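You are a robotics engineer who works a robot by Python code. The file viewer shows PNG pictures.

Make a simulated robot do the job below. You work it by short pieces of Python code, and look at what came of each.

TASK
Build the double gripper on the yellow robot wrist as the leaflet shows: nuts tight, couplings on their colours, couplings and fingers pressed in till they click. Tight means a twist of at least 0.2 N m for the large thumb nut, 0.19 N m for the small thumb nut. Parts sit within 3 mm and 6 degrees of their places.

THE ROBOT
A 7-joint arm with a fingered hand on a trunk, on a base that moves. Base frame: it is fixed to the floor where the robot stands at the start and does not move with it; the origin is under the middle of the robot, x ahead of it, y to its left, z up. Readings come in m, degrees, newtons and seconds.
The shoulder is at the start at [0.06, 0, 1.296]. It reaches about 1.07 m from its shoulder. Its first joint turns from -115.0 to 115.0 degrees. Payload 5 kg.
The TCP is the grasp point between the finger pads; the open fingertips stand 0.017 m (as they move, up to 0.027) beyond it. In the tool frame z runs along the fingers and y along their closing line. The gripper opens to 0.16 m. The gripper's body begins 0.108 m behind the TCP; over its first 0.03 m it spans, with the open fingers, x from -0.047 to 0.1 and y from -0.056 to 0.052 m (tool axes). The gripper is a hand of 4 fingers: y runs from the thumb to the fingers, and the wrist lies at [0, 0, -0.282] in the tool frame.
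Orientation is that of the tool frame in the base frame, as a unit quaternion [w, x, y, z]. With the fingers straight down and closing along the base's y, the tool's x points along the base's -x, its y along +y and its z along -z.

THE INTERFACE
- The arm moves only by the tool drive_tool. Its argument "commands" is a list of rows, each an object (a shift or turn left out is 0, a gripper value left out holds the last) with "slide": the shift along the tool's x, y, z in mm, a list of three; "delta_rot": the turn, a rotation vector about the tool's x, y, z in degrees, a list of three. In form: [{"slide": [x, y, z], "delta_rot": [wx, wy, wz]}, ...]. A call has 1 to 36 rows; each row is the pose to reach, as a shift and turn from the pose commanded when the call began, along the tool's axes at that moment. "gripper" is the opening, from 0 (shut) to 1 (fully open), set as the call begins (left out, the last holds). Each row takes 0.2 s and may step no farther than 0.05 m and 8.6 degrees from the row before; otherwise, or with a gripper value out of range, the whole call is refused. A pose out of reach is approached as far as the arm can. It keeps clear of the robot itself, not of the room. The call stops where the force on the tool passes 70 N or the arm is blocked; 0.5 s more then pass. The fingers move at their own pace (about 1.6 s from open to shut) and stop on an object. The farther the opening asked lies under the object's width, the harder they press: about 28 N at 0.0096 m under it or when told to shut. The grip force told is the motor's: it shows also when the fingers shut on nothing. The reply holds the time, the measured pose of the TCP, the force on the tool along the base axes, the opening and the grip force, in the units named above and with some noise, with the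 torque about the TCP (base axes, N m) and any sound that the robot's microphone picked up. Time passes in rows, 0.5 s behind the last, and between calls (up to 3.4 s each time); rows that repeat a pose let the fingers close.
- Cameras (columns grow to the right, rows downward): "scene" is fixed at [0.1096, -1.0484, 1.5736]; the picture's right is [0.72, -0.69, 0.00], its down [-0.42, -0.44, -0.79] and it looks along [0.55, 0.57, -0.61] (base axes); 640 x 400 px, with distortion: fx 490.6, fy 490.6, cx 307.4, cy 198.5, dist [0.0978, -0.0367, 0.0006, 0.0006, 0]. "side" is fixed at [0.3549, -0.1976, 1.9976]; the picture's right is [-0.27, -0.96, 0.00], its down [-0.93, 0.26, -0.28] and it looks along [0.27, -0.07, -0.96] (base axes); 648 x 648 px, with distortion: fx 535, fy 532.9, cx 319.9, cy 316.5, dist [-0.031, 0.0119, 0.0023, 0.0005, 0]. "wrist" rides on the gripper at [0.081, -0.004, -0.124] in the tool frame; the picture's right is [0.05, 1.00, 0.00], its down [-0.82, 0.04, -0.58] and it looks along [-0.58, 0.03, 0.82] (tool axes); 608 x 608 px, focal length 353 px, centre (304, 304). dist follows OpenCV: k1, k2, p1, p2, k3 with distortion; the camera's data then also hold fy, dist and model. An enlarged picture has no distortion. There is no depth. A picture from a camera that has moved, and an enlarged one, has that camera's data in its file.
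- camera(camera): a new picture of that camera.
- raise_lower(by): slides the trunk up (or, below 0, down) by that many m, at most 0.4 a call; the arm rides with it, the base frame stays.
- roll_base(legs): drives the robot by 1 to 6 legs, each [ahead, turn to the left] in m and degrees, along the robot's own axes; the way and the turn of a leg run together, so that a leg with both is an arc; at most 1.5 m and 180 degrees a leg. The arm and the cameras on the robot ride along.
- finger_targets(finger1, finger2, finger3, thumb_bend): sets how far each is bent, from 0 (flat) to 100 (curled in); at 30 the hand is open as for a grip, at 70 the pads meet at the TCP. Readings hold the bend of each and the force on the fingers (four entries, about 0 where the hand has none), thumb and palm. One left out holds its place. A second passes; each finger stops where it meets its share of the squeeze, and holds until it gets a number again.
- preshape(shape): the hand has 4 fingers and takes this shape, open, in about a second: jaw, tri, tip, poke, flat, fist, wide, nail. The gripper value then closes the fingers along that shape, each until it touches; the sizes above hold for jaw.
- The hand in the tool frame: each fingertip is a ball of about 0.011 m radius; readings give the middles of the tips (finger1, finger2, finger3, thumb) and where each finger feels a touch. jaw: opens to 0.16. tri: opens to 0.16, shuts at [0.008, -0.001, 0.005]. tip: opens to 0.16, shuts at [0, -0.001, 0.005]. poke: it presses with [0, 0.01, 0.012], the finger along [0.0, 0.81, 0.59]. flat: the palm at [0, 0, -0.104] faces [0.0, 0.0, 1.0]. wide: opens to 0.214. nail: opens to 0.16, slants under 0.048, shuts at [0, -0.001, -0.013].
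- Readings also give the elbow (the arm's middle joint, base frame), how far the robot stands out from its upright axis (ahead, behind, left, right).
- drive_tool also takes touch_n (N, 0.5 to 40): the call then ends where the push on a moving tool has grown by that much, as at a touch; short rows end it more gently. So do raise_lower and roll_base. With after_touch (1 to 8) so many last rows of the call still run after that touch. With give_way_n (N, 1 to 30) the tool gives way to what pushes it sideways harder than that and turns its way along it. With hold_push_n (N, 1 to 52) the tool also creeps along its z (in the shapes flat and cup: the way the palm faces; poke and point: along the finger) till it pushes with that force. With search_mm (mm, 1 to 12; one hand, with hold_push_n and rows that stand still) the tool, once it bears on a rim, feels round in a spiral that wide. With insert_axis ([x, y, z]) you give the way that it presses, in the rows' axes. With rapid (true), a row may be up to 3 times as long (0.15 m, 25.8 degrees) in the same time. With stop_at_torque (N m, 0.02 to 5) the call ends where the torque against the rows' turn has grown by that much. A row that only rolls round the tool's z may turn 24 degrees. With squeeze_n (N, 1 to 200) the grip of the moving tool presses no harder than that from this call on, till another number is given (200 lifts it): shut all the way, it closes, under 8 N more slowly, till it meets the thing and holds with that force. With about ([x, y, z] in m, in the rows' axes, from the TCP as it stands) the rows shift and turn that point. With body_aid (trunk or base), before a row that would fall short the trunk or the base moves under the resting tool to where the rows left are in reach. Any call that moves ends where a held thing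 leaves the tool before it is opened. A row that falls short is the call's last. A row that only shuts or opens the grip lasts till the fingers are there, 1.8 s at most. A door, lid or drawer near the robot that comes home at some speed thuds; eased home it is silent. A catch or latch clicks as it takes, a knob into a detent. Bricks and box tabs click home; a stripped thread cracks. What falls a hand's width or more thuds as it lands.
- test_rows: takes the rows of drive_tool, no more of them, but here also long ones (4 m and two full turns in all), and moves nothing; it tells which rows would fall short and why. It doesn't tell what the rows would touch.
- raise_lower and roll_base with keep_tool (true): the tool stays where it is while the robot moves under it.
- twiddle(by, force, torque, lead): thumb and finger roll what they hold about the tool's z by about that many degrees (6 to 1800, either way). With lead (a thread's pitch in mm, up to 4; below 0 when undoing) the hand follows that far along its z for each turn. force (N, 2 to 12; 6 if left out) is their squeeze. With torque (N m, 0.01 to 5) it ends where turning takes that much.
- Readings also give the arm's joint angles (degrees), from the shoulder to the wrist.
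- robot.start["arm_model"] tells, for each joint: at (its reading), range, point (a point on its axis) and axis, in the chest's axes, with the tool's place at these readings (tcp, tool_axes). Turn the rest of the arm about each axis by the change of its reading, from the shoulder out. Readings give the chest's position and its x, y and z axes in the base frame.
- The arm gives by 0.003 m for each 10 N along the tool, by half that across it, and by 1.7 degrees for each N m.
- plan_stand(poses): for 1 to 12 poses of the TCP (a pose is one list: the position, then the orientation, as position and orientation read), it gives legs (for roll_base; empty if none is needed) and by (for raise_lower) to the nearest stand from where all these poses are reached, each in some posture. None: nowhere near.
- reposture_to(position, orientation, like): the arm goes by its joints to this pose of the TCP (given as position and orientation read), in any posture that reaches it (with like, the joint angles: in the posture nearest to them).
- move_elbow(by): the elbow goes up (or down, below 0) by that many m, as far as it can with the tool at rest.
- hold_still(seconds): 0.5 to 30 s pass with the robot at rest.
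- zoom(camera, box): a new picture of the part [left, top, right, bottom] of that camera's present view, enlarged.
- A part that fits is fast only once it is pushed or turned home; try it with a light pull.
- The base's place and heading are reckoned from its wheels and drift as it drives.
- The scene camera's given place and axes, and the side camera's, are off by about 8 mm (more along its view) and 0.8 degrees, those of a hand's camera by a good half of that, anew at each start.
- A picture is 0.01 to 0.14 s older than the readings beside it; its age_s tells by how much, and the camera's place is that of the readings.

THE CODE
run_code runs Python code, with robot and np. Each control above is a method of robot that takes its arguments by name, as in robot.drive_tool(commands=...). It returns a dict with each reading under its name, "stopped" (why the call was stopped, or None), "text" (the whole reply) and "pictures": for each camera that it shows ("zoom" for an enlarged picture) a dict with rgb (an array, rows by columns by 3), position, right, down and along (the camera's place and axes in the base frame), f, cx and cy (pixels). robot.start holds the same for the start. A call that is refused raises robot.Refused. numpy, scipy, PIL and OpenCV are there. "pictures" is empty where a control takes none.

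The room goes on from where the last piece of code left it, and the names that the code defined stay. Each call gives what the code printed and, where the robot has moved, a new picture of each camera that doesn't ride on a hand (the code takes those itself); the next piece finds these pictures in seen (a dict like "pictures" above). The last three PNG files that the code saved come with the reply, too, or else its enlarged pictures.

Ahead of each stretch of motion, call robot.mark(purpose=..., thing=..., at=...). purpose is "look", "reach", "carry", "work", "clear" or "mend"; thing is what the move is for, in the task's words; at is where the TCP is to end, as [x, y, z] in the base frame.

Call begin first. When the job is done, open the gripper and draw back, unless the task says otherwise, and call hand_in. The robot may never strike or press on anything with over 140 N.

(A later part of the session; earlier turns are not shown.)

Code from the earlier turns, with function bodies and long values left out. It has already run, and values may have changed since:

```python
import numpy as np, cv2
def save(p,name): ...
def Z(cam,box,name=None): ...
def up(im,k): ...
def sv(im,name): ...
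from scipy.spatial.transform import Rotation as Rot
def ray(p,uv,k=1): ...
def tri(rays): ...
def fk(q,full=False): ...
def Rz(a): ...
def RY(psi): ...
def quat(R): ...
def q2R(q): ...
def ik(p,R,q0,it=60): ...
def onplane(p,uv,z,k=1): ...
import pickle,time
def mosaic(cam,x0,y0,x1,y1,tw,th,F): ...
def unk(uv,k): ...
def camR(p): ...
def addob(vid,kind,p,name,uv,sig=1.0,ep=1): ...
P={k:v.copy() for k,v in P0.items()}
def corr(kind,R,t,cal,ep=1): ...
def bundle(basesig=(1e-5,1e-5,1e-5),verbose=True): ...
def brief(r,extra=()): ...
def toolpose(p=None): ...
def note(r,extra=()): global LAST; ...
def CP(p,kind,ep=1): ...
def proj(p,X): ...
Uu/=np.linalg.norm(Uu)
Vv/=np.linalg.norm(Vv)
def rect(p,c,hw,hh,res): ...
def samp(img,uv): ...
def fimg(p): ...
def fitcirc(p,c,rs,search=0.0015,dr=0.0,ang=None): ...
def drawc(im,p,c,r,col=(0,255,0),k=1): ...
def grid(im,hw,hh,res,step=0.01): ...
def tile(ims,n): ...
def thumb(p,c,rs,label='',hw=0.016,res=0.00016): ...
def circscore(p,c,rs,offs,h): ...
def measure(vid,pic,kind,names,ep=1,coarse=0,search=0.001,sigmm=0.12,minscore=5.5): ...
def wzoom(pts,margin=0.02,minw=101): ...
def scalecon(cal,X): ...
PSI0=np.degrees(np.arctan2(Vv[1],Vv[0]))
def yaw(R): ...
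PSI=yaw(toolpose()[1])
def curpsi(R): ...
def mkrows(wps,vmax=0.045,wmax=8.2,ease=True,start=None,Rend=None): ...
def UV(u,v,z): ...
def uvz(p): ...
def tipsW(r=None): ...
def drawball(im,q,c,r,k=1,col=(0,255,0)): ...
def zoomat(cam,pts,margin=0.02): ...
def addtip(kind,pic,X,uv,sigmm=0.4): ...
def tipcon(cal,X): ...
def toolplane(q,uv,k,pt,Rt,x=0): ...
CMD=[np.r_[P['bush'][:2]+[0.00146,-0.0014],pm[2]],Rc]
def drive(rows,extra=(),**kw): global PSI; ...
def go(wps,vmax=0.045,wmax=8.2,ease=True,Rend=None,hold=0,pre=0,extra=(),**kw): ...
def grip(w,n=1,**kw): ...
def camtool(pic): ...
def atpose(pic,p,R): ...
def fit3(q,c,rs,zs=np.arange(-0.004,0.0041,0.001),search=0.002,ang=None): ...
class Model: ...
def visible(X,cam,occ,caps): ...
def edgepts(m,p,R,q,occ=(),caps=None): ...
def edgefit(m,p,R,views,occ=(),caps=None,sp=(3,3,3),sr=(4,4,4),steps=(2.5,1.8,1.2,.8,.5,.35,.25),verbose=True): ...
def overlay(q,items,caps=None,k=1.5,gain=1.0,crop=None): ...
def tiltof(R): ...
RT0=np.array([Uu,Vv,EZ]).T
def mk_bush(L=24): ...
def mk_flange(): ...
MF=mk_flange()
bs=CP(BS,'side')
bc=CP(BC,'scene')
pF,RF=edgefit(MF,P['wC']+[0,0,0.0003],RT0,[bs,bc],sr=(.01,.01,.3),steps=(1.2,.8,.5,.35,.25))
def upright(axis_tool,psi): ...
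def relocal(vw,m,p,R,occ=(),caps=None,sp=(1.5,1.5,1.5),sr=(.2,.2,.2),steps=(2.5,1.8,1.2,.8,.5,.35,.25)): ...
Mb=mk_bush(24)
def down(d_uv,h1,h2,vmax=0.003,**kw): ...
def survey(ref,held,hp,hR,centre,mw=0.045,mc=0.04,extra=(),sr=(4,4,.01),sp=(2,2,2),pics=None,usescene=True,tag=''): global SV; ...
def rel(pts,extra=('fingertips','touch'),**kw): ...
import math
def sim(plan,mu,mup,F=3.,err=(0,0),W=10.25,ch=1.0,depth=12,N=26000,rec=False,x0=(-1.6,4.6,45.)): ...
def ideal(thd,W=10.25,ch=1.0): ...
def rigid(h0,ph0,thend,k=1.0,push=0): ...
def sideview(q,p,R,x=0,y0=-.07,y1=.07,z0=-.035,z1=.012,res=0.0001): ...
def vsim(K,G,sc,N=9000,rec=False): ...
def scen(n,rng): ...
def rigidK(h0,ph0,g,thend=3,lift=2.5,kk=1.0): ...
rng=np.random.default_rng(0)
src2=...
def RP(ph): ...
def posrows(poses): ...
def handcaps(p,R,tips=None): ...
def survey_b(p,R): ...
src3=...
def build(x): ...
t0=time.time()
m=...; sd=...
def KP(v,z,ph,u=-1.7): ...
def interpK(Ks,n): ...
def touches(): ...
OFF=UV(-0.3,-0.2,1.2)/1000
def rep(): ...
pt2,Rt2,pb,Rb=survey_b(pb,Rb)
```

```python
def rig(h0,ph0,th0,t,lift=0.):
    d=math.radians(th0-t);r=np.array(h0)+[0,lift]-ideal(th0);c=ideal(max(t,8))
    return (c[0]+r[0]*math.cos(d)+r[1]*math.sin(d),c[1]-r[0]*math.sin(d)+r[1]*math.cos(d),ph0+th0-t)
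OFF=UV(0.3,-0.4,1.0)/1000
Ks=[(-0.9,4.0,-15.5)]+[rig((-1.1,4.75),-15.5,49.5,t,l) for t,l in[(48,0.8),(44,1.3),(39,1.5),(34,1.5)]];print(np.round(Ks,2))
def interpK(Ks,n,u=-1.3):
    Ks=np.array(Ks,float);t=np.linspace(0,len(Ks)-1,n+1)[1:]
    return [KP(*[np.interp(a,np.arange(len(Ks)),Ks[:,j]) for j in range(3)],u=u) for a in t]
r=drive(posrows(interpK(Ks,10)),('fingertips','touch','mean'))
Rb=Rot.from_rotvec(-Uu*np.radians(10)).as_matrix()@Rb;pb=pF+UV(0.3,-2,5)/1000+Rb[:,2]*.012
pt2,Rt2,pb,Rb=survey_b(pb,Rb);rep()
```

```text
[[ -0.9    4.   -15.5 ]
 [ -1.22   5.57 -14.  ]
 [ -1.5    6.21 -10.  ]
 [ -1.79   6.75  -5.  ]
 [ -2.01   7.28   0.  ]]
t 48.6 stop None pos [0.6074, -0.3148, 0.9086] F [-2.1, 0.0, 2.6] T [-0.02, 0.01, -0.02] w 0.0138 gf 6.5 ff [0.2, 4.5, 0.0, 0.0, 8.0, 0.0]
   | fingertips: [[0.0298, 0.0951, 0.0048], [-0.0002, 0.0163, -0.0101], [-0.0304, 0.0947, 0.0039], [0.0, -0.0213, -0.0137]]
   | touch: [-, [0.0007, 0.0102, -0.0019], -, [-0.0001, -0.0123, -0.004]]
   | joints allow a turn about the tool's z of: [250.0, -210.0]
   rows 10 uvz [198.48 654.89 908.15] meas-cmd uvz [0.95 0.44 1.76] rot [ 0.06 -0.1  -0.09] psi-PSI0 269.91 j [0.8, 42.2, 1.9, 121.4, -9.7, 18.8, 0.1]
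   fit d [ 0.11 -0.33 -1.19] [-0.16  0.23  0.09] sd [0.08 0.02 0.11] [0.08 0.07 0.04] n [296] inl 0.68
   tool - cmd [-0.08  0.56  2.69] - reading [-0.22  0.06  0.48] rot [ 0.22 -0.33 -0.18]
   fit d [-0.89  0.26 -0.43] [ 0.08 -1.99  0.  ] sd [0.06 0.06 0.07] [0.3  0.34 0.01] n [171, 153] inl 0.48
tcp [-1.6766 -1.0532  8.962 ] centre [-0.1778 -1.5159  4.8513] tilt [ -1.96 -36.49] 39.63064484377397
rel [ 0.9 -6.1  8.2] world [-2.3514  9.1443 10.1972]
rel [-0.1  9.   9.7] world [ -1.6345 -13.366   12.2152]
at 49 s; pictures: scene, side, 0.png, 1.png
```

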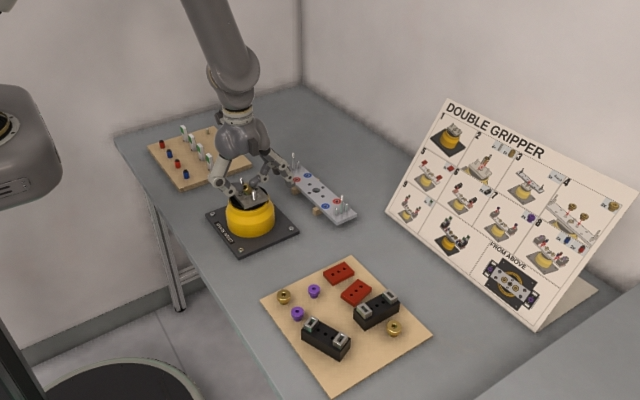

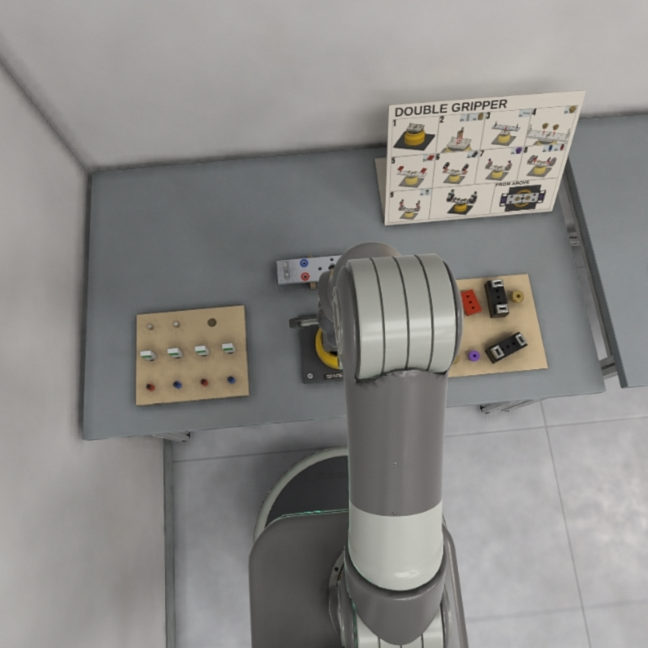

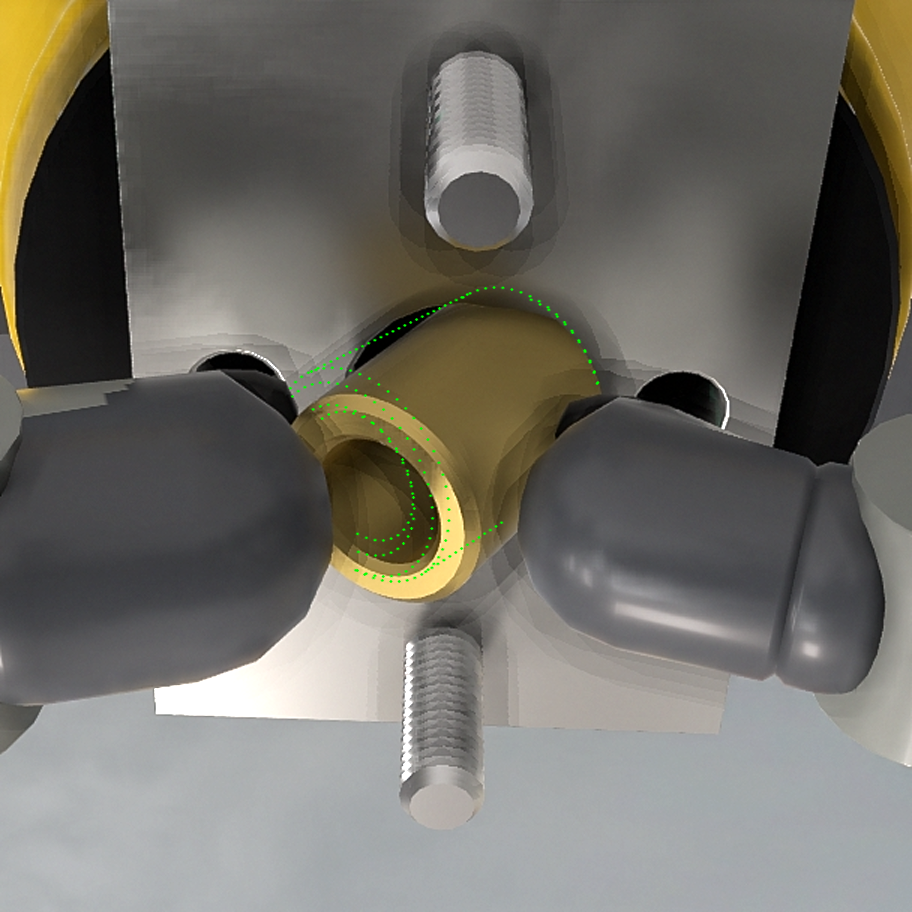

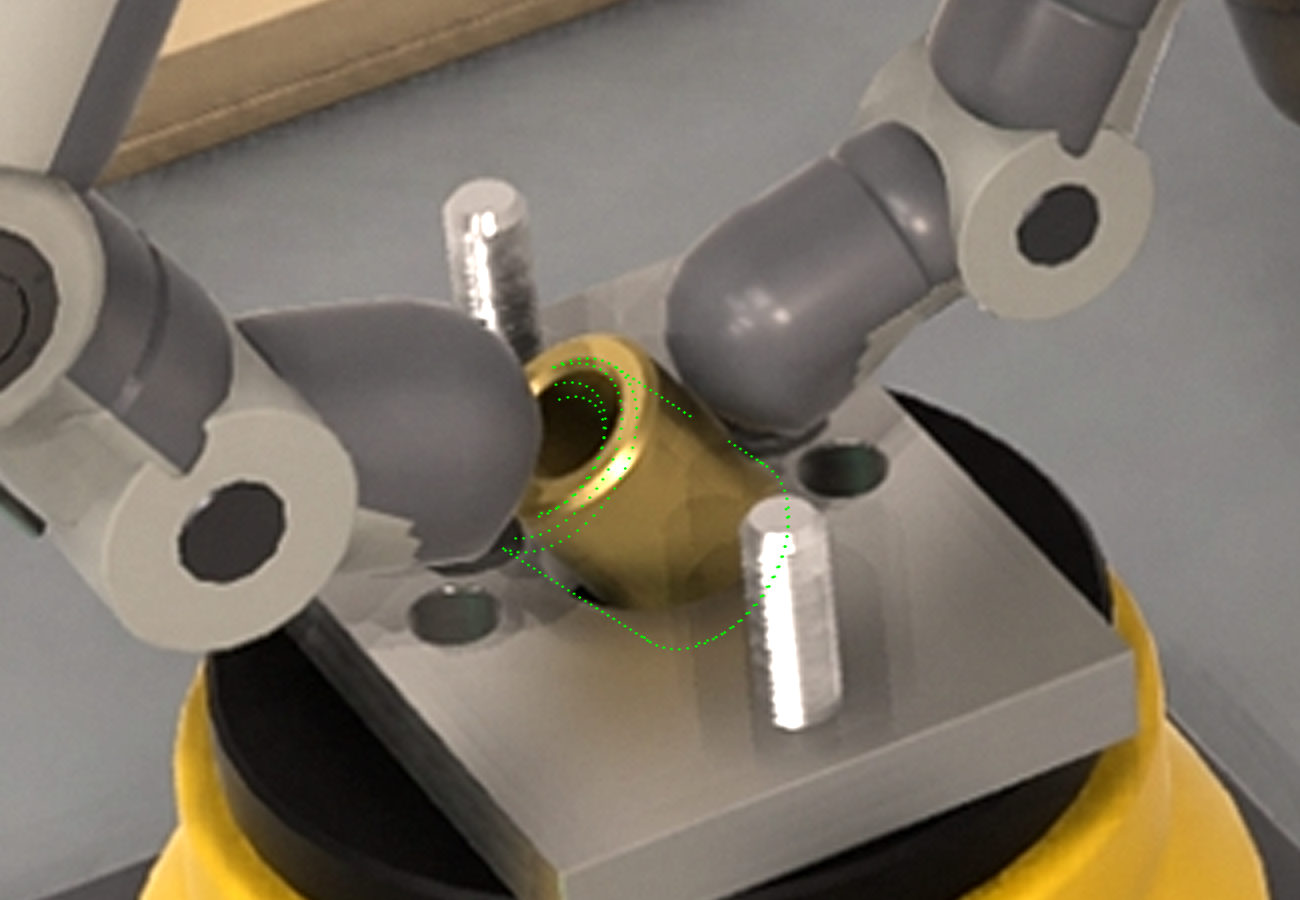

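```python
def refit_b(ths,cs):
    out=[]
    for a in ths:
      for cc in cs:
        R=RT0@Rot.from_euler('x',a,degrees=True).as_matrix();p=pF+UV(*cc)/1000+R[:,2]*0.012
        p,R=edgefit(Mb,p,R,[SV['vw'],SV['vc']],[(MF,pF,RF)],SV['caps'],sr=(10,5,.01),sp=(2,3,3),steps=(2,1.5,1,.7,.5,.35,.25))
        print(a,'centre',uvz(p-R[:,2]*0.012-pF)*1000,tiltof(R),np.degrees(np.arccos(R[2,2])));out.append((p,R))
    return out
o=refit_b([26,30],[(0.5,0,6),(0,-1,7)]);pb,Rb=o[0]
sv(overlay(SV['vw'],[(Mb,pb,Rb)],SV['caps'],gain=1.4),'0.png');sv(overlay(SV['vc'],[(Mb,pb,Rb)],SV['caps'],k=4,gain=1.4)[350:1250,650:1950],'1.png')
```

```text
fit d [-0.35 -0.58  0.96] [0.8 1.2 0. ] sd [0.06 0.05 0.07] [0.24 0.29 0.01] n [177, 153] inl 0.49
26 centre [-0.0998 -0.7965  6.6852] [  1.2  -25.83] 26.828963129961352
   fit d [-0.29 -1.16 -0.01] [ 5.25  0.04 -0.  ] sd [0.04 0.04 0.06] [0.2  0.2  0.01] n [180, 150] inl 0.6
26 centre [-0.2941 -1.0777  7.0115] [  0.04 -29.72] 31.245982943684613
   fit d [-0.78 -0.69  1.41] [ 1.26  0.04 -0.  ] sd [0.04 0.04 0.05] [0.2  0.2  0.01] n [181, 150] inl 0.59
30 centre [-0.2914 -1.0762  7.0104] [  0.04 -29.73] 31.26135875454929
   fit d [-0.28 -0.32  0.05] [ 1.25  0.05 -0.  ] sd [0.04 0.04 0.05] [0.2  0.2  0.01] n [180, 150] inl 0.59
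30 centre [-0.2946 -1.0771  7.0114] [  0.05 -29.73] 31.25412098926914
at 49 s; pictures: 0.png, 1.png
```

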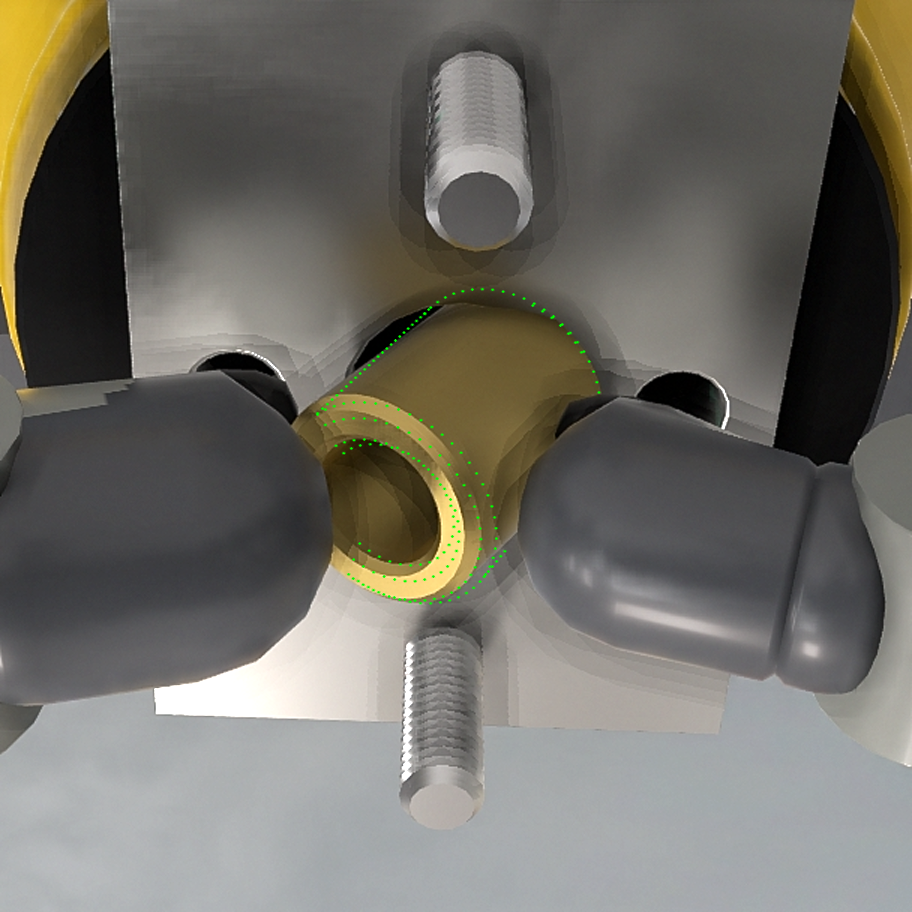

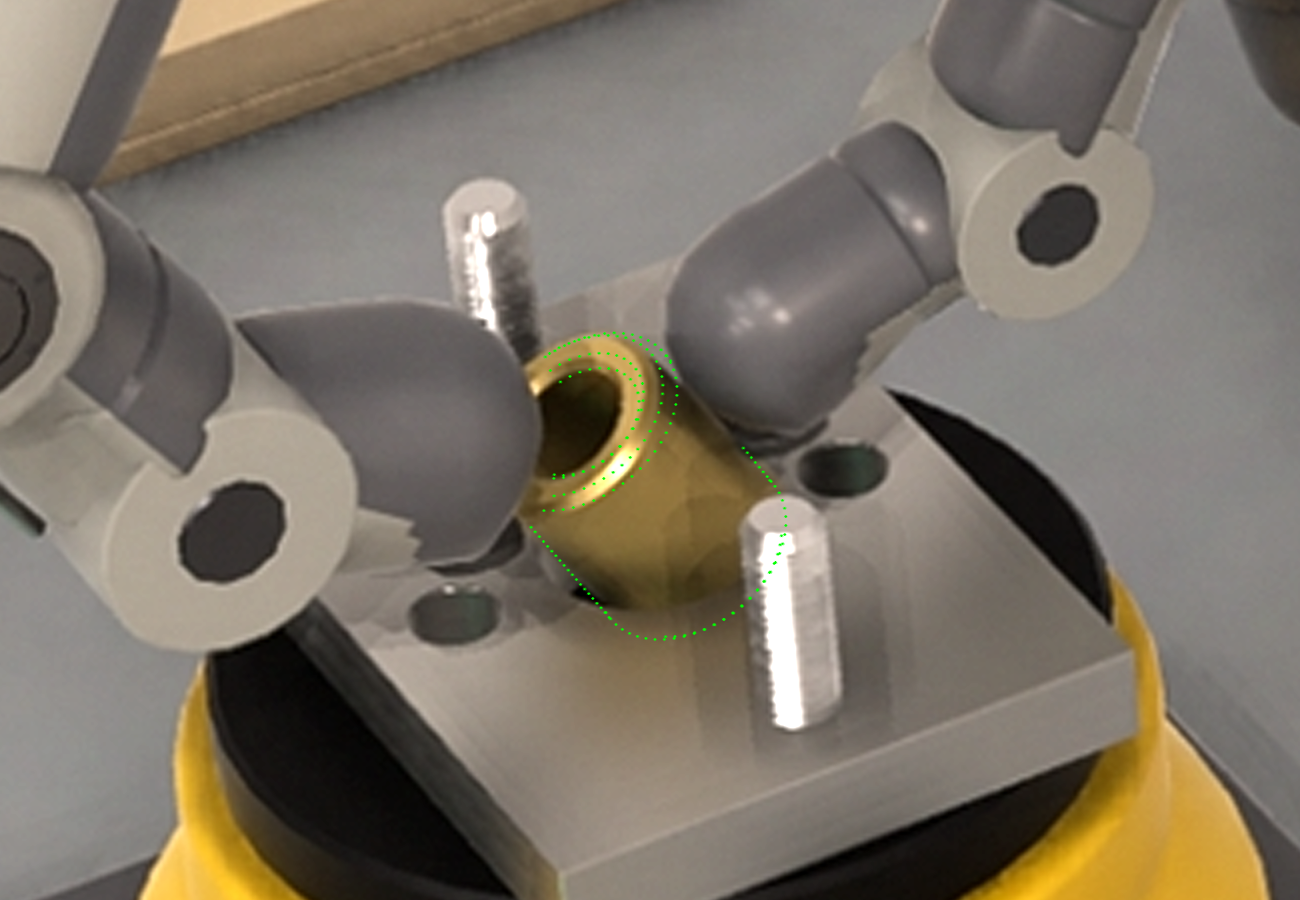

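```python
def rig2(h0,ph0,c0,th0,c,t):
    d=math.radians(th0-t);r=np.array(h0)-c0
    return (c[0]+r[0]*math.cos(d)+r[1]*math.sin(d),c[1]-r[0]*math.sin(d)+r[1]*math.cos(d),ph0+th0-t)
OFF=UV(0.0,0.2,1.9)/1000
now=uvz(CMD[0]+OFF-pF)*1000;print(now)
Ks=[(now[1],now[2],0)]+[rig2((-1.05,8.96),0,np.array([-1.08,7.0]),31.3,c,t) for t,c in[(27,(-1.8,7.4)),(22,(-2.2,8.3)),(17,(-2.2,9.3))]];print(np.round(Ks,2))
r=drive(posrows(interpK(Ks,10,u=-1.5)),('fingertips','touch','mean'))
Rb=RT0@Rot.from_euler('x',17,degrees=True).as_matrix();pb=pF+UV(-0.3,-2,9)/1000+Rb[:,2]*.012
pt2,Rt2,pb,Rb=survey_b(pb,Rb);rep()
```

```text
[-1.5998 -1.415   8.1766]
[[-1.42  8.18  0.  ]
 [-1.62  9.35  4.3 ]
 [-1.85 10.23  9.3 ]
 [-1.69 11.19 14.3 ]]
t 51.0 stop None pos [0.6075, -0.3159, 0.9114] F [-1.3, 0.4, 2.1] T [0.0, -0.02, -0.03] w 0.0139 gf 6.1 ff [0.0, 5.1, 0.1, 0.0, 7.3, 0.1]
   | fingertips: [[0.0298, 0.0951, 0.0048], [-0.0002, 0.0163, -0.0101], [-0.0304, 0.0947, 0.0039], [0.0, -0.0213, -0.0137]]
   | touch: [-, [-0.0013, 0.0106, -0.0016], -, [-0.0005, -0.0132, -0.0025]]
   | joints allow a turn about the tool's z of: [260.0, -190.0]
   rows 10 uvz [197.21 656.88 911.2 ] meas-cmd uvz [-0.42  2.7   1.79] rot [-0.14 -0.06  0.06] psi-PSI0 270.05 j [1.6, 47.9, 2.9, 108.1, -15.2, 44.8, -8.8]
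   fit d [ 0.38 -1.1  -0.73] [ 0.08  0.18 -0.04] sd [0.06 0.02 0.09] [0.08 0.08 0.04] n [335] inl 0.62
   tool - cmd [0.13 1.65 2.12] - reading [-0.97  0.58  0.13] rot [-0.22 -0.24  0.1 ]
   fit d [0.05 2.07 0.06] [-2.5  -0.19 -0.  ] sd [0.05 0.04 0.06] [0.18 0.19 0.01] n [183, 143] inl 0.68
tcp [-1.3668 -0.2356 11.4157] centre [-0.2077 -0.5451  9.5168] tilt [ -0.19 -14.35] 14.505101184829405
rel [-1.1 -5.7  8.5] world [-0.0779 10.2538  9.6351]
rel [-0.5  8.1 11.2] world [ -0.8662 -12.5619  16.4695]
at 51 s; pictures: scene, side, 0.png, 1.png
```

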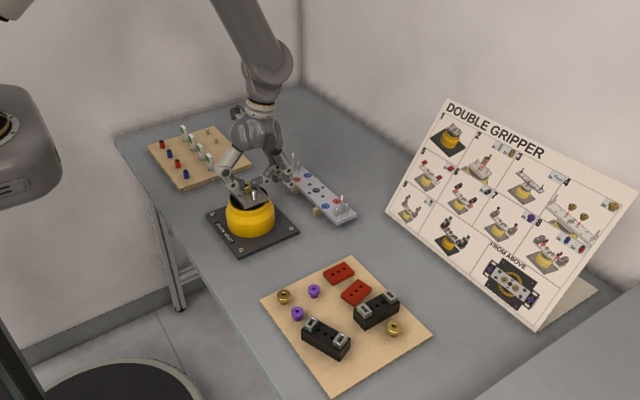

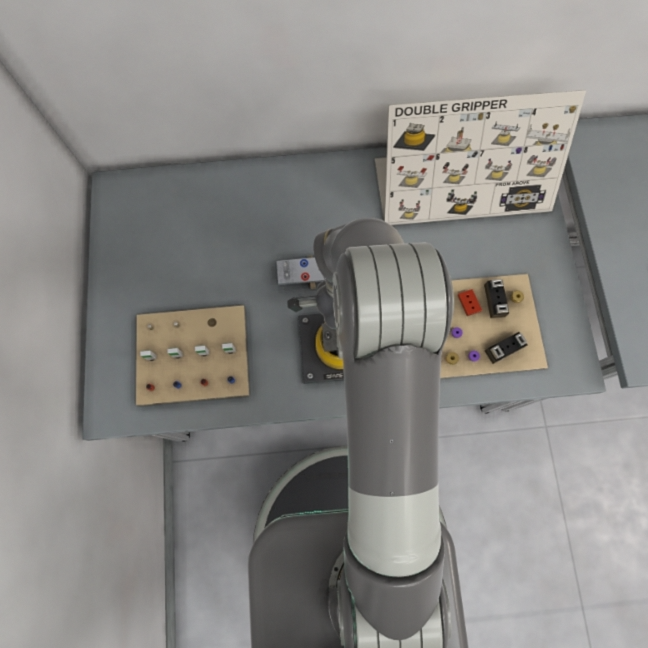

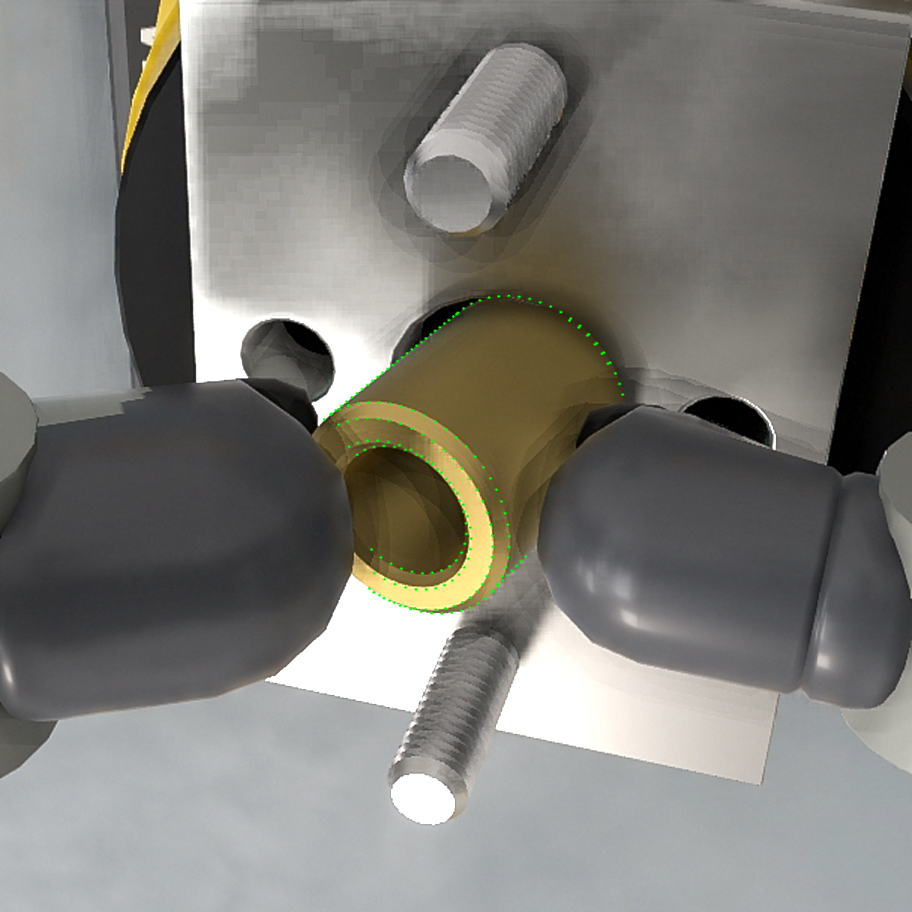

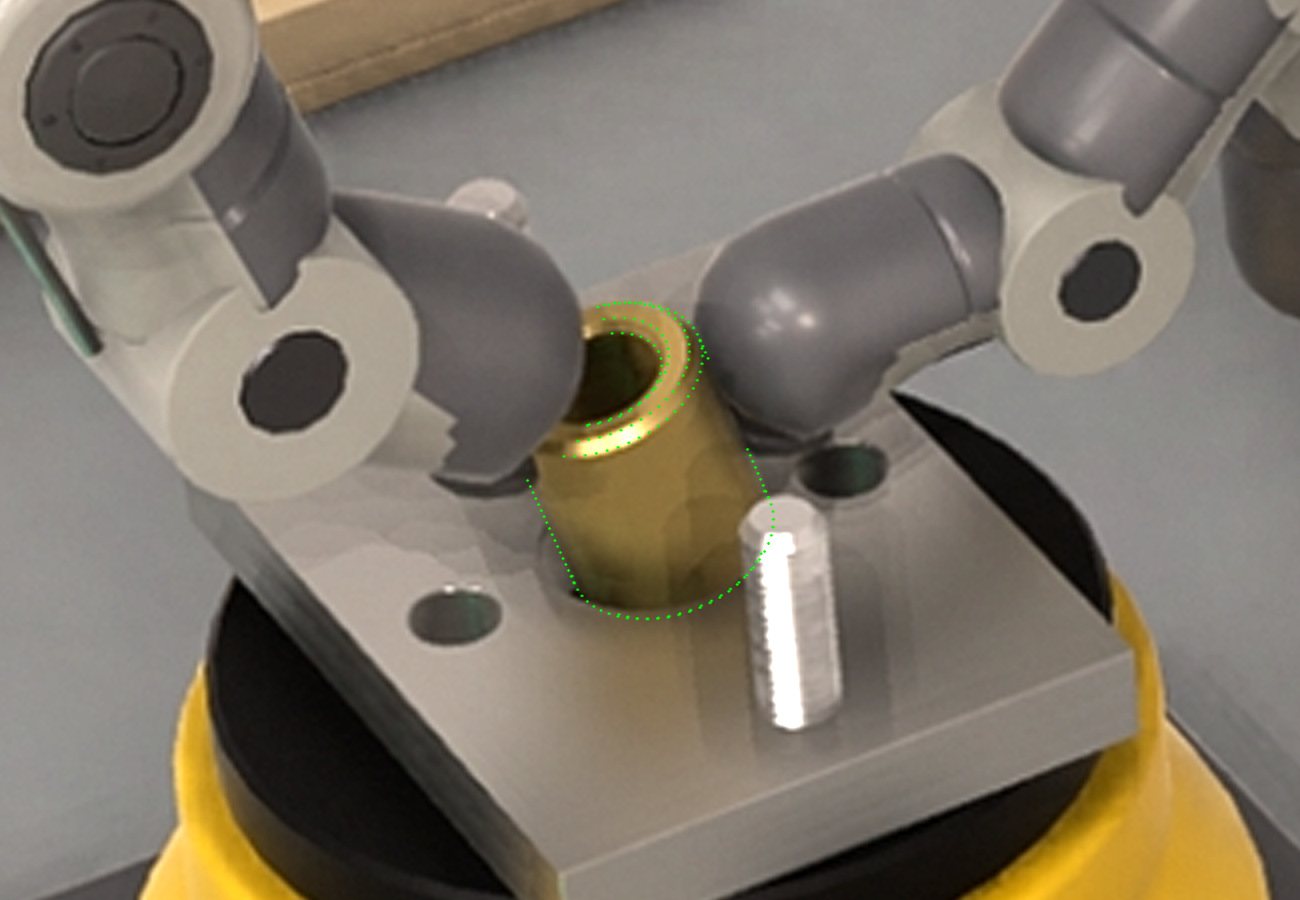

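```python
OFF=UV(0.1,1.2,1.7)/1000
now=uvz(CMD[0]+OFF-pF)*1000;print(now)
Ks=[(now[1],now[2],14.3)]+[rig2((-0.24,11.42),14.3,np.array([-0.55,9.52]),14.5,c,t) for t,c in[(12,(-1.9,10.1)),(8.5,(-1.7,10.2)),(5,(-1.0,9.6)),(4,(-0.8,8.8))]];print(np.round(Ks,2))
r=drive(posrows(interpK(Ks,10,u=-1.3)),('fingertips','touch','mean'))
Rb=RT0@Rot.from_euler('x',3,degrees=True).as_matrix();pb=pF+UV(-0.1,-0.5,9)/1000+Rb[:,2]*.012
pt2,Rt2,pb,Rb=survey_b(pb,Rb);rep()
```

```text
[-1.3999 -0.687  10.9916]
[[-0.69 10.99 14.3 ]
 [-1.51 11.98 16.8 ]
 [-1.19 12.06 20.3 ]
 [-0.38 11.42 23.8 ]
 [-0.15 10.61 24.8 ]]
t 53.4 stop None pos [0.6084, -0.3145, 0.9089] F [3.6, -0.7, 0.6] T [0.0, -0.09, -0.02] w 0.0114 gf 5.8 ff [0.0, 8.1, 0.0, 0.1, 3.9, 0.0]
   | fingertips: [[0.0309, 0.094, 0.0048], [0.0004, 0.0167, -0.011], [-0.0304, 0.0947, 0.0039], [0.0002, -0.0197, -0.0149]]
   | touch: [-, [0.0002, 0.0123, -0.002], -, [0.0001, -0.0107, -0.0035]]
   | joints allow a turn about the tool's z of: [270.0, -180.0]
   rows 10 uvz [196.76 656.89 910.57] meas-cmd uvz [-0.97  2.17  1.54] rot [-0.04  0.08  0.3 ] psi-PSI0 270.34 j [1.3, 54.0, 2.7, 97.6, -19.5, 62.5, -15.1]
   fit d [ 0.14 -1.93 -1.06] [-0.16 -0.14  0.1 ] sd [0.06 0.04 0.09] [0.08 0.08 0.04] n [345] inl 0.66
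   tool - cmd [-0.38  2.49  1.4 ] - reading [0.16 1.33 1.53] rot [0.12 0.22 0.19]
   fit d [ 0.24  1.27 -2.67] [-5.95 -2.39  0.  ] sd [0.07 0.06 0.08] [0.41 0.53 0.01] n [161, 125] inl 0.38
tcp [-1.7782  1.1419 10.3123] centre [ 0.639  -0.3395  6.4053] tilt [-2.39  2.95] 3.799327030595822
rel [-0.2 -4.4  9. ] world [-2.0331 12.8605  6.3588]
rel [-0.1  9.  11.4] world [-1.8221 -7.4119 17.3245]
at 53 s; pictures: scene, side, 0.png, 1.png
```

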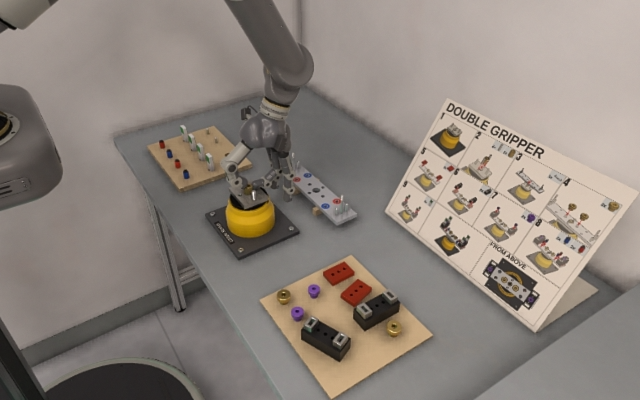

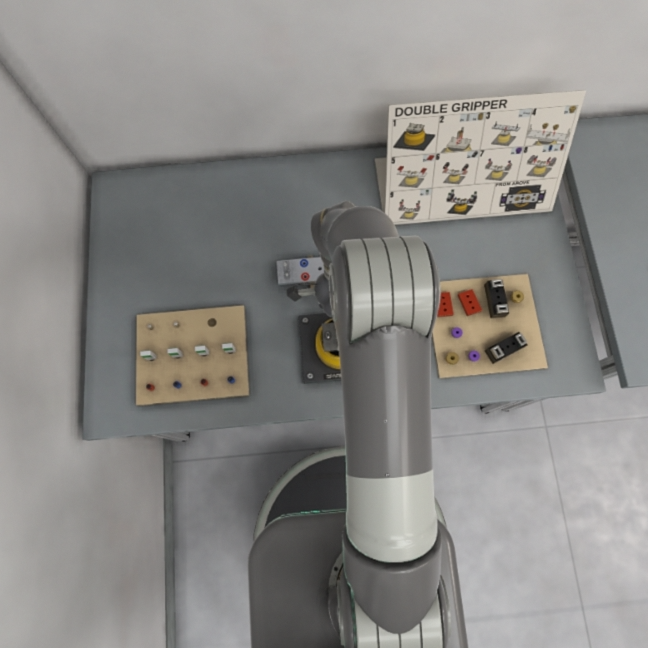

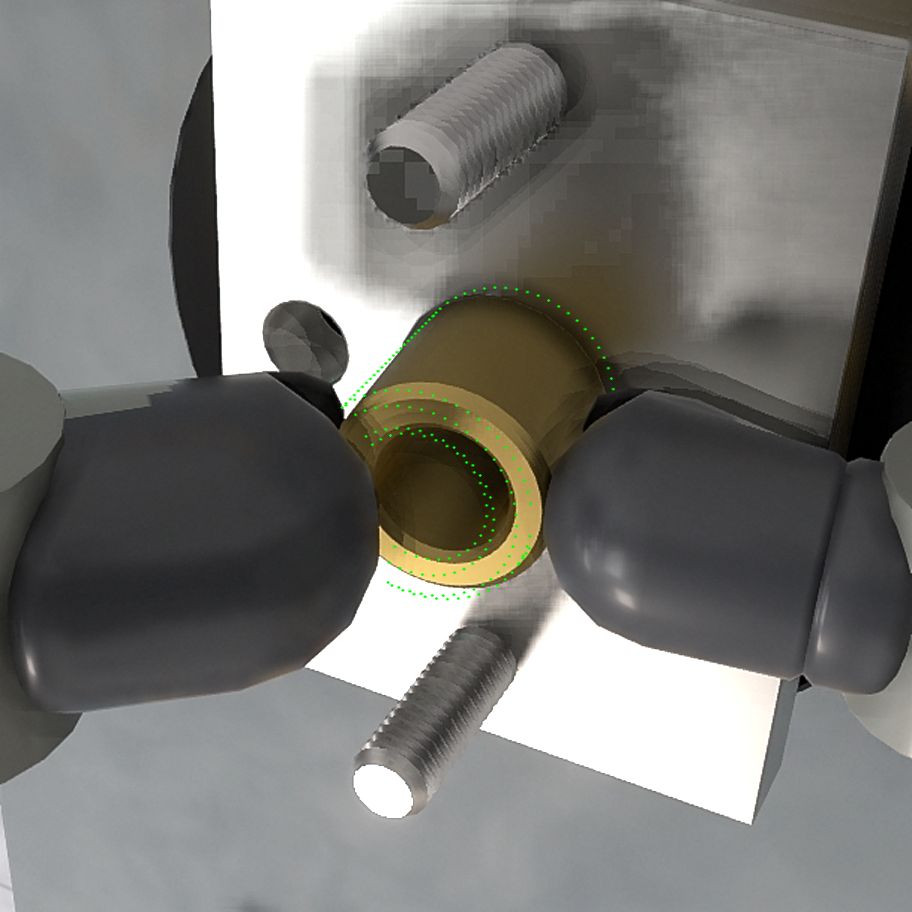

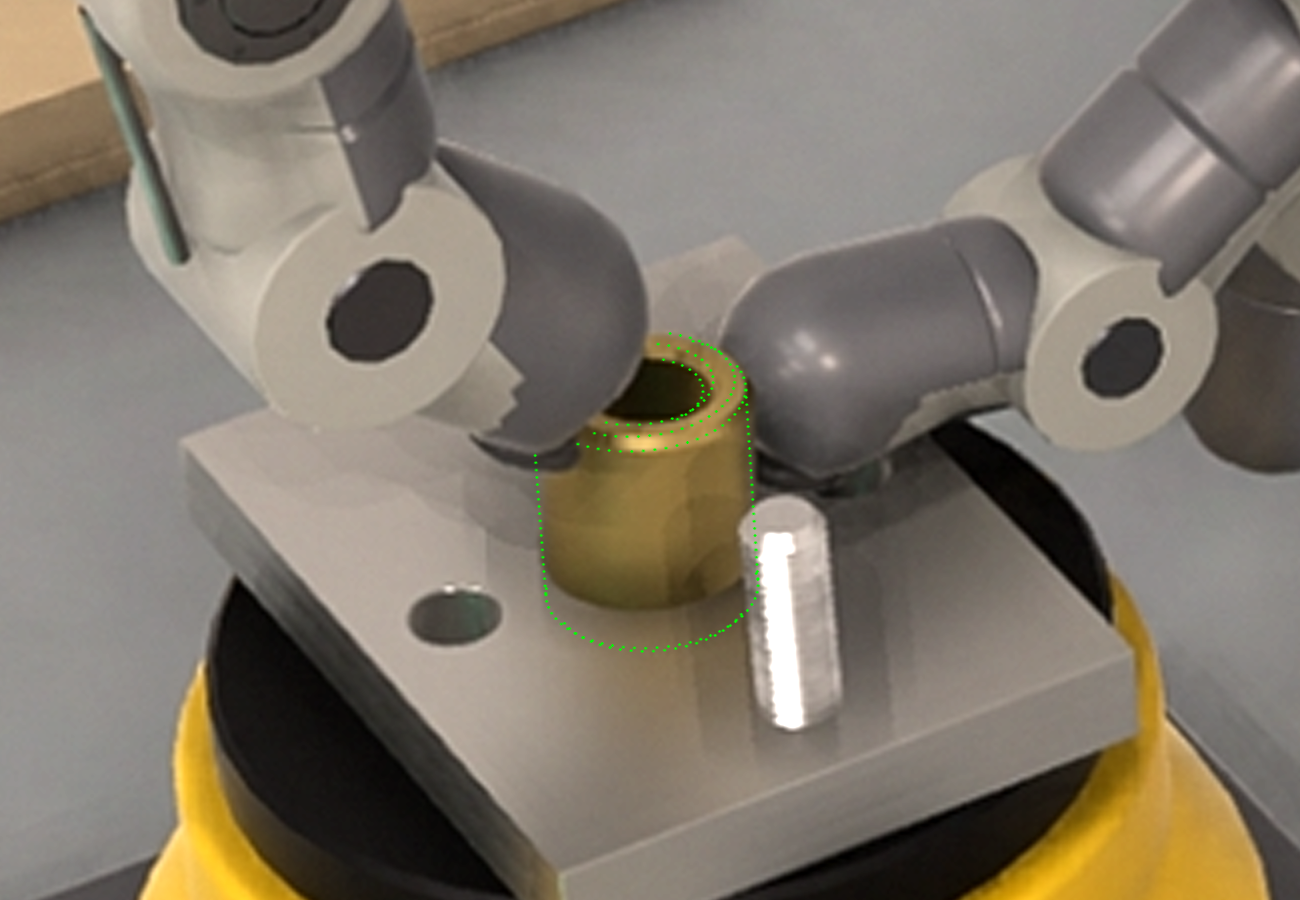

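```python
robot.mark(purpose='clear',thing='brass bush',at=[float(v) for v in pF+[0,0,.035]])
now=uvz(CMD[0]+OFF-pF)*1000
Ks=[(now[1]+0.8,now[2]+1.5,24.8),(now[1]+1,now[2]+3,24.8),(1,17,22),(0.5,22,16),(0,27,9),(0,31,3),(0,32,0)]
r=drive(posrows([KP(*k) for k in Ks]),('fingertips','touch','mean'),gripper=0.027/0.16,squeeze_n=12)
Rb=RT0.copy();pb=pF+UV(0,0,12.5)/1000
pt2,Rt2,pb,Rb=survey_b(pb,Rb)
```

```text
t 55.2 stop None pos [0.6082, -0.3134, 0.9291] F [0.6, 0.1, 0.1] T [-0.01, 0.02, -0.03] w 0.0271 gf 0.0 ff [0.1, 0.0, 0.1, 0.1, 0.1, 0.0]
   | fingertips: [[0.0299, 0.1246, -0.0151], [-0.0003, 0.0236, -0.012], [-0.0306, 0.1239, -0.0141], [0.0004, -0.0265, -0.0137]]
   | joints allow a turn about the tool's z of: [250.0, -210.0]
   rows 7 uvz [196.65 655.89 929.11] meas-cmd uvz [-0.69  1.03 -1.3 ] rot [-0.17 -0.16  0.22] psi-PSI0 270.22 j [1.1, 39.4, 2.4, 121.8, -10.2, 22.2, -1.3]
   fit d [ 0.22 -0.89 -0.02] [-0.07  0.19  0.19] sd [0.07 0.02 0.11] [0.08 0.08 0.04] n [377] inl 0.6
   tool - cmd [-0.91  1.17 -0.25] - reading [0.27 0.55 1.06] rot [-0.1  -0.35  0.02]
   fit d [ 0.18 -0.4   1.44] [ 0.22 -0.52  0.  ] sd [0.04 0.02 0.05] [0.19 0.32 0.01] n [235, 212] inl 0.7
tcp [-2.7119 -0.0325 30.0479] centre [ 0.2837 -0.3548  1.9453] tilt [-0.52 -0.22] 0.5617265222072512
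at 55 s; pictures: scene, side, 0.png, 1.png
```

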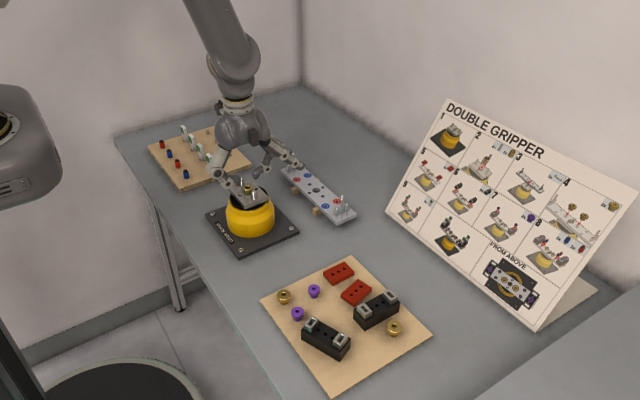

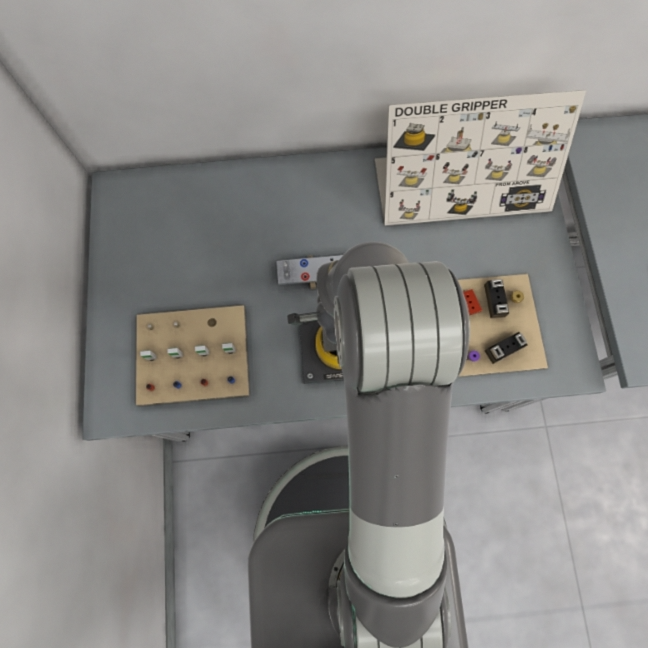

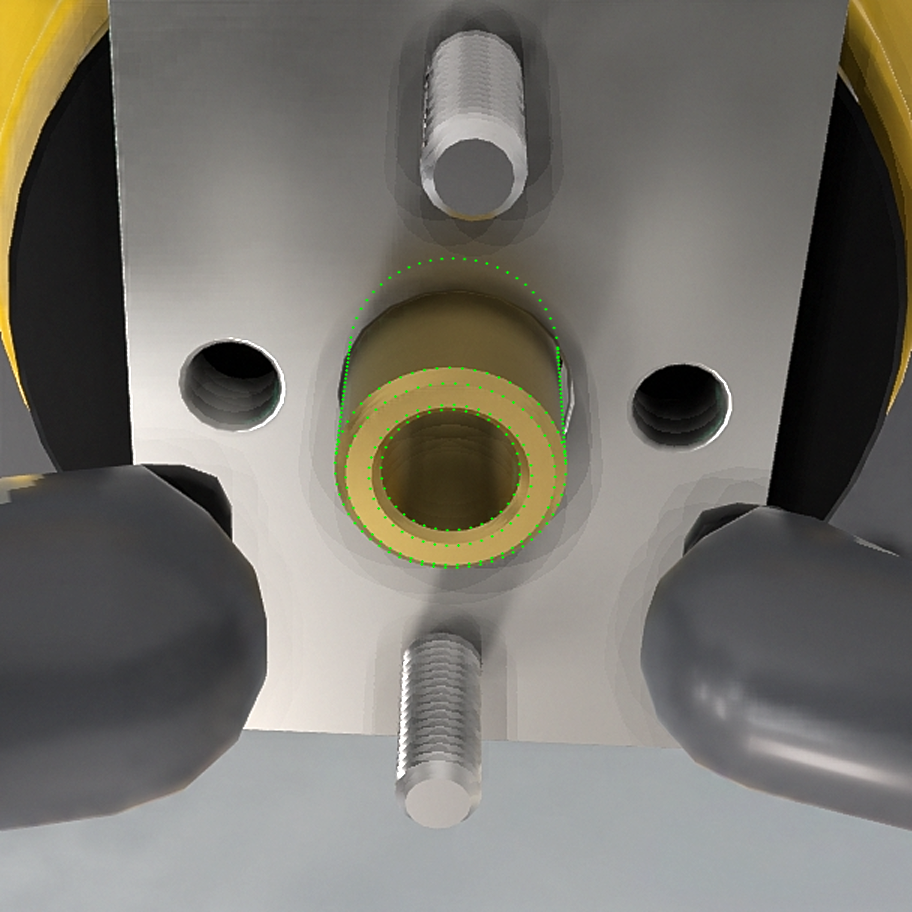

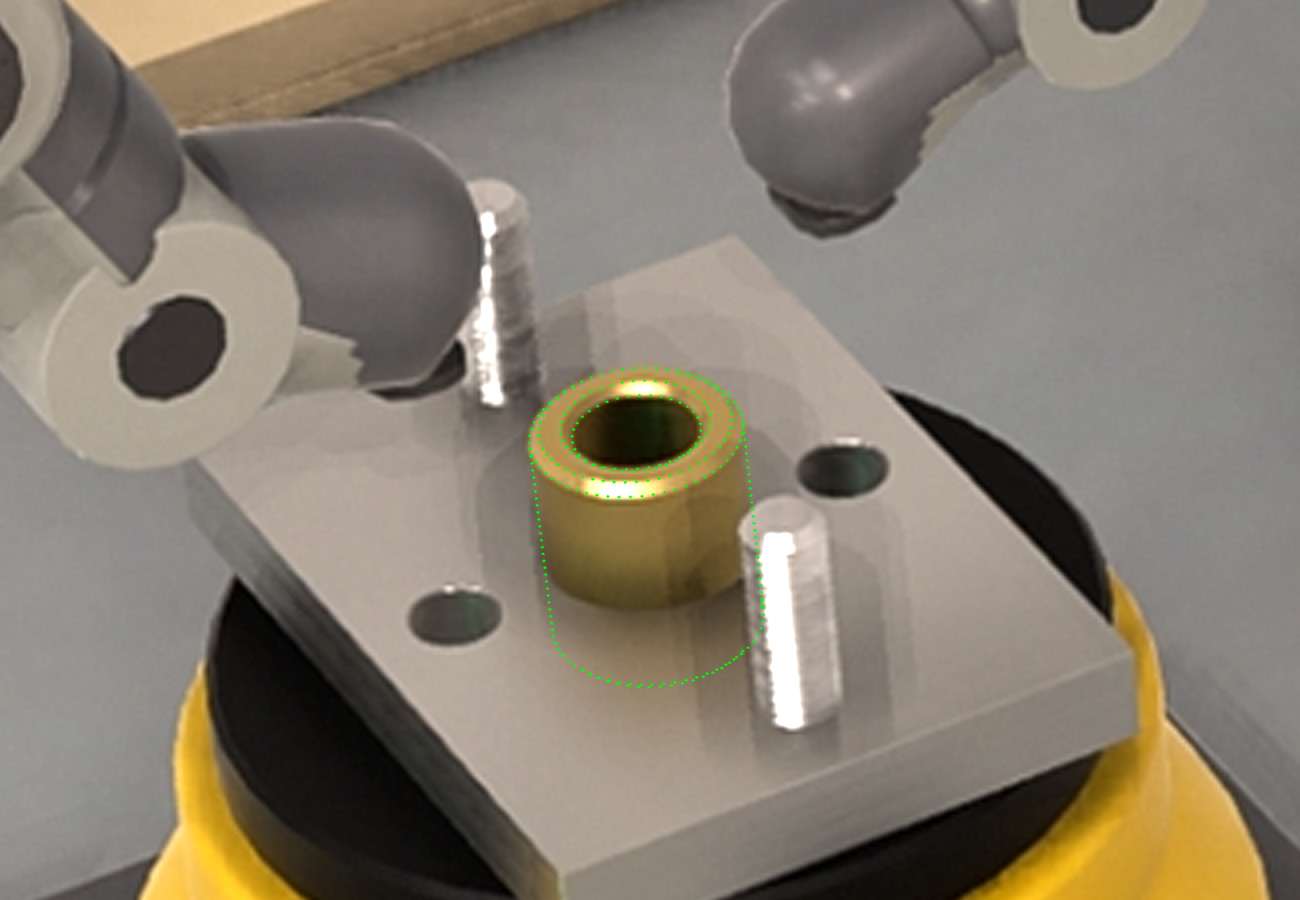

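```python
pBush,RBush=pF+UV(0.2,-0.3,14)/1000,RT0.copy()
CMD[0]=CMD[0]+UV(-0.2,1.0,0.3)/1000;CMD[1]=Rot.from_rotvec(Vv*np.radians(-0.25)).as_matrix()@CMD[1]
GP=np.array([-0.0009,-0.001,0])
def mk_dowel(L=28): return Model().circle(3.25,0).circle(3.97,-.7).circle(3.97,-L+.7).circle(3.25,-L).cyl(3.97,-L+.7,-.7).cyl(3.25,-L,0,sil=False)
MD=mk_dowel()
pBo=np.mean([P[n] for n in('bFL','bFR','bNR','bNL')],0)
MBo=Model().box(125,105,-13,0,step=4)
pBo,RBo=edgefit(MBo,pBo,RT0,[bs,bc],sr=(.01,.01,.3),steps=(1.5,1,.6,.4));print(uvz(pBo))
DW={}
for n in('d1','d2'):
    DW[n]=edgefit(MD,P[n]+[0,0,.0005],RT0,[bs,bc],[(MBo,pBo,RBo)],sr=(1.5,1.5,.01),sp=(1,1,1),steps=(1,.6,.4,.25));print(n,uvz(DW[n][0]),DW[n][0][2]-pBo[2],tiltof(DW[n][1]))
psi=PSI0+210;tg=DW['d2'][0].copy();tg[2]=pBo[2]+0.026;tg=tg-RY(psi)@GP
robot.mark(purpose='reach',thing='dowel pin',at=[float(tg[0]),float(tg[1]),float(pBo[2]+0.001)])
c0=CMD[0].copy()
r=go([(np.r_[c0[:2],0.965],PSI),(np.r_[tg[:2],0.965],psi),(tg,psi)],vmax=0.045,gripper=0.018/0.16,extra=('fingertips',))
z=wzoom([DW['d2'][0]],0.04);zc=zoomat('scene',[DW['d2'][0]],0.04)
pt2,Rt2,_,_=survey((MD,*DW['d2']),None,None,None,None,extra=[(MBo,pBo,RBo)],pics=(z,zc))
```

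```text
fit d [-0.59  0.   -0.29] [ 0.   -0.    0.05] sd [0.05 0.04 0.08] [0.01 0.01 0.02] n [351, 351] inl 0.94
[-0.1408  0.6661  0.8141]
   fit d [ 0.06 -0.01  0.27] [0.58 0.4  0.  ] sd [0.18 0.15 0.26] [0.84 1.03 0.01] n [87, 84] inl 0.75
d1 [-0.2309  0.7359  0.8321] 0.01802113435503261 [ 0.4  -0.58]
   fit d [ 0.08 -0.06  0.33] [ 0.5   0.25 -0.  ] sd [0.16 0.14 0.22] [0.84 0.96 0.01] n [87, 84] inl 0.73
d2 [-0.1708  0.736   0.8322] 0.01811895261186358 [ 0.25 -0.5 ]
t 58.3 stop None pos [0.7558, 0.0342, 0.8393] F [1.2, -0.4, -0.2] T [0.0, -0.02, -0.03] w 0.018 gf 0.0 ff [0.0, 0.0, 0.1, 0.0, 0.0, 0.0]
   | fingertips: [[0.0299, 0.1246, -0.0151], [-0.0003, 0.0185, -0.0116], [-0.03, 0.1235, -0.0146], [-0.0004, -0.0212, -0.0133]]
   | joints allow a turn about the tool's z of: [140.0, -280.0]
   rows 13 uvz [-173.89  737.03  841.29] meas-cmd uvz [-3.49 -0.22  1.19] rot [-0.24  0.25  0.41] psi-PSI0 210.41 j [-44.4, 67.6, -12.8, 76.2, 8.0, 44.7, 71.2]
   fit d [ 1.49  0.28 -0.52] [-0.02  0.05  0.  ] sd [0.27 0.42 0.8 ] [0.19 0.18 0.2 ] n [85] inl 0.73
   tool - cmd [-2.64 -0.61  0.52] - reading [-0.36  0.04  1.32] rot [-0.22  0.2   0.41]
at 58 s; pictures: scene, side, 0.png, 1.png
```

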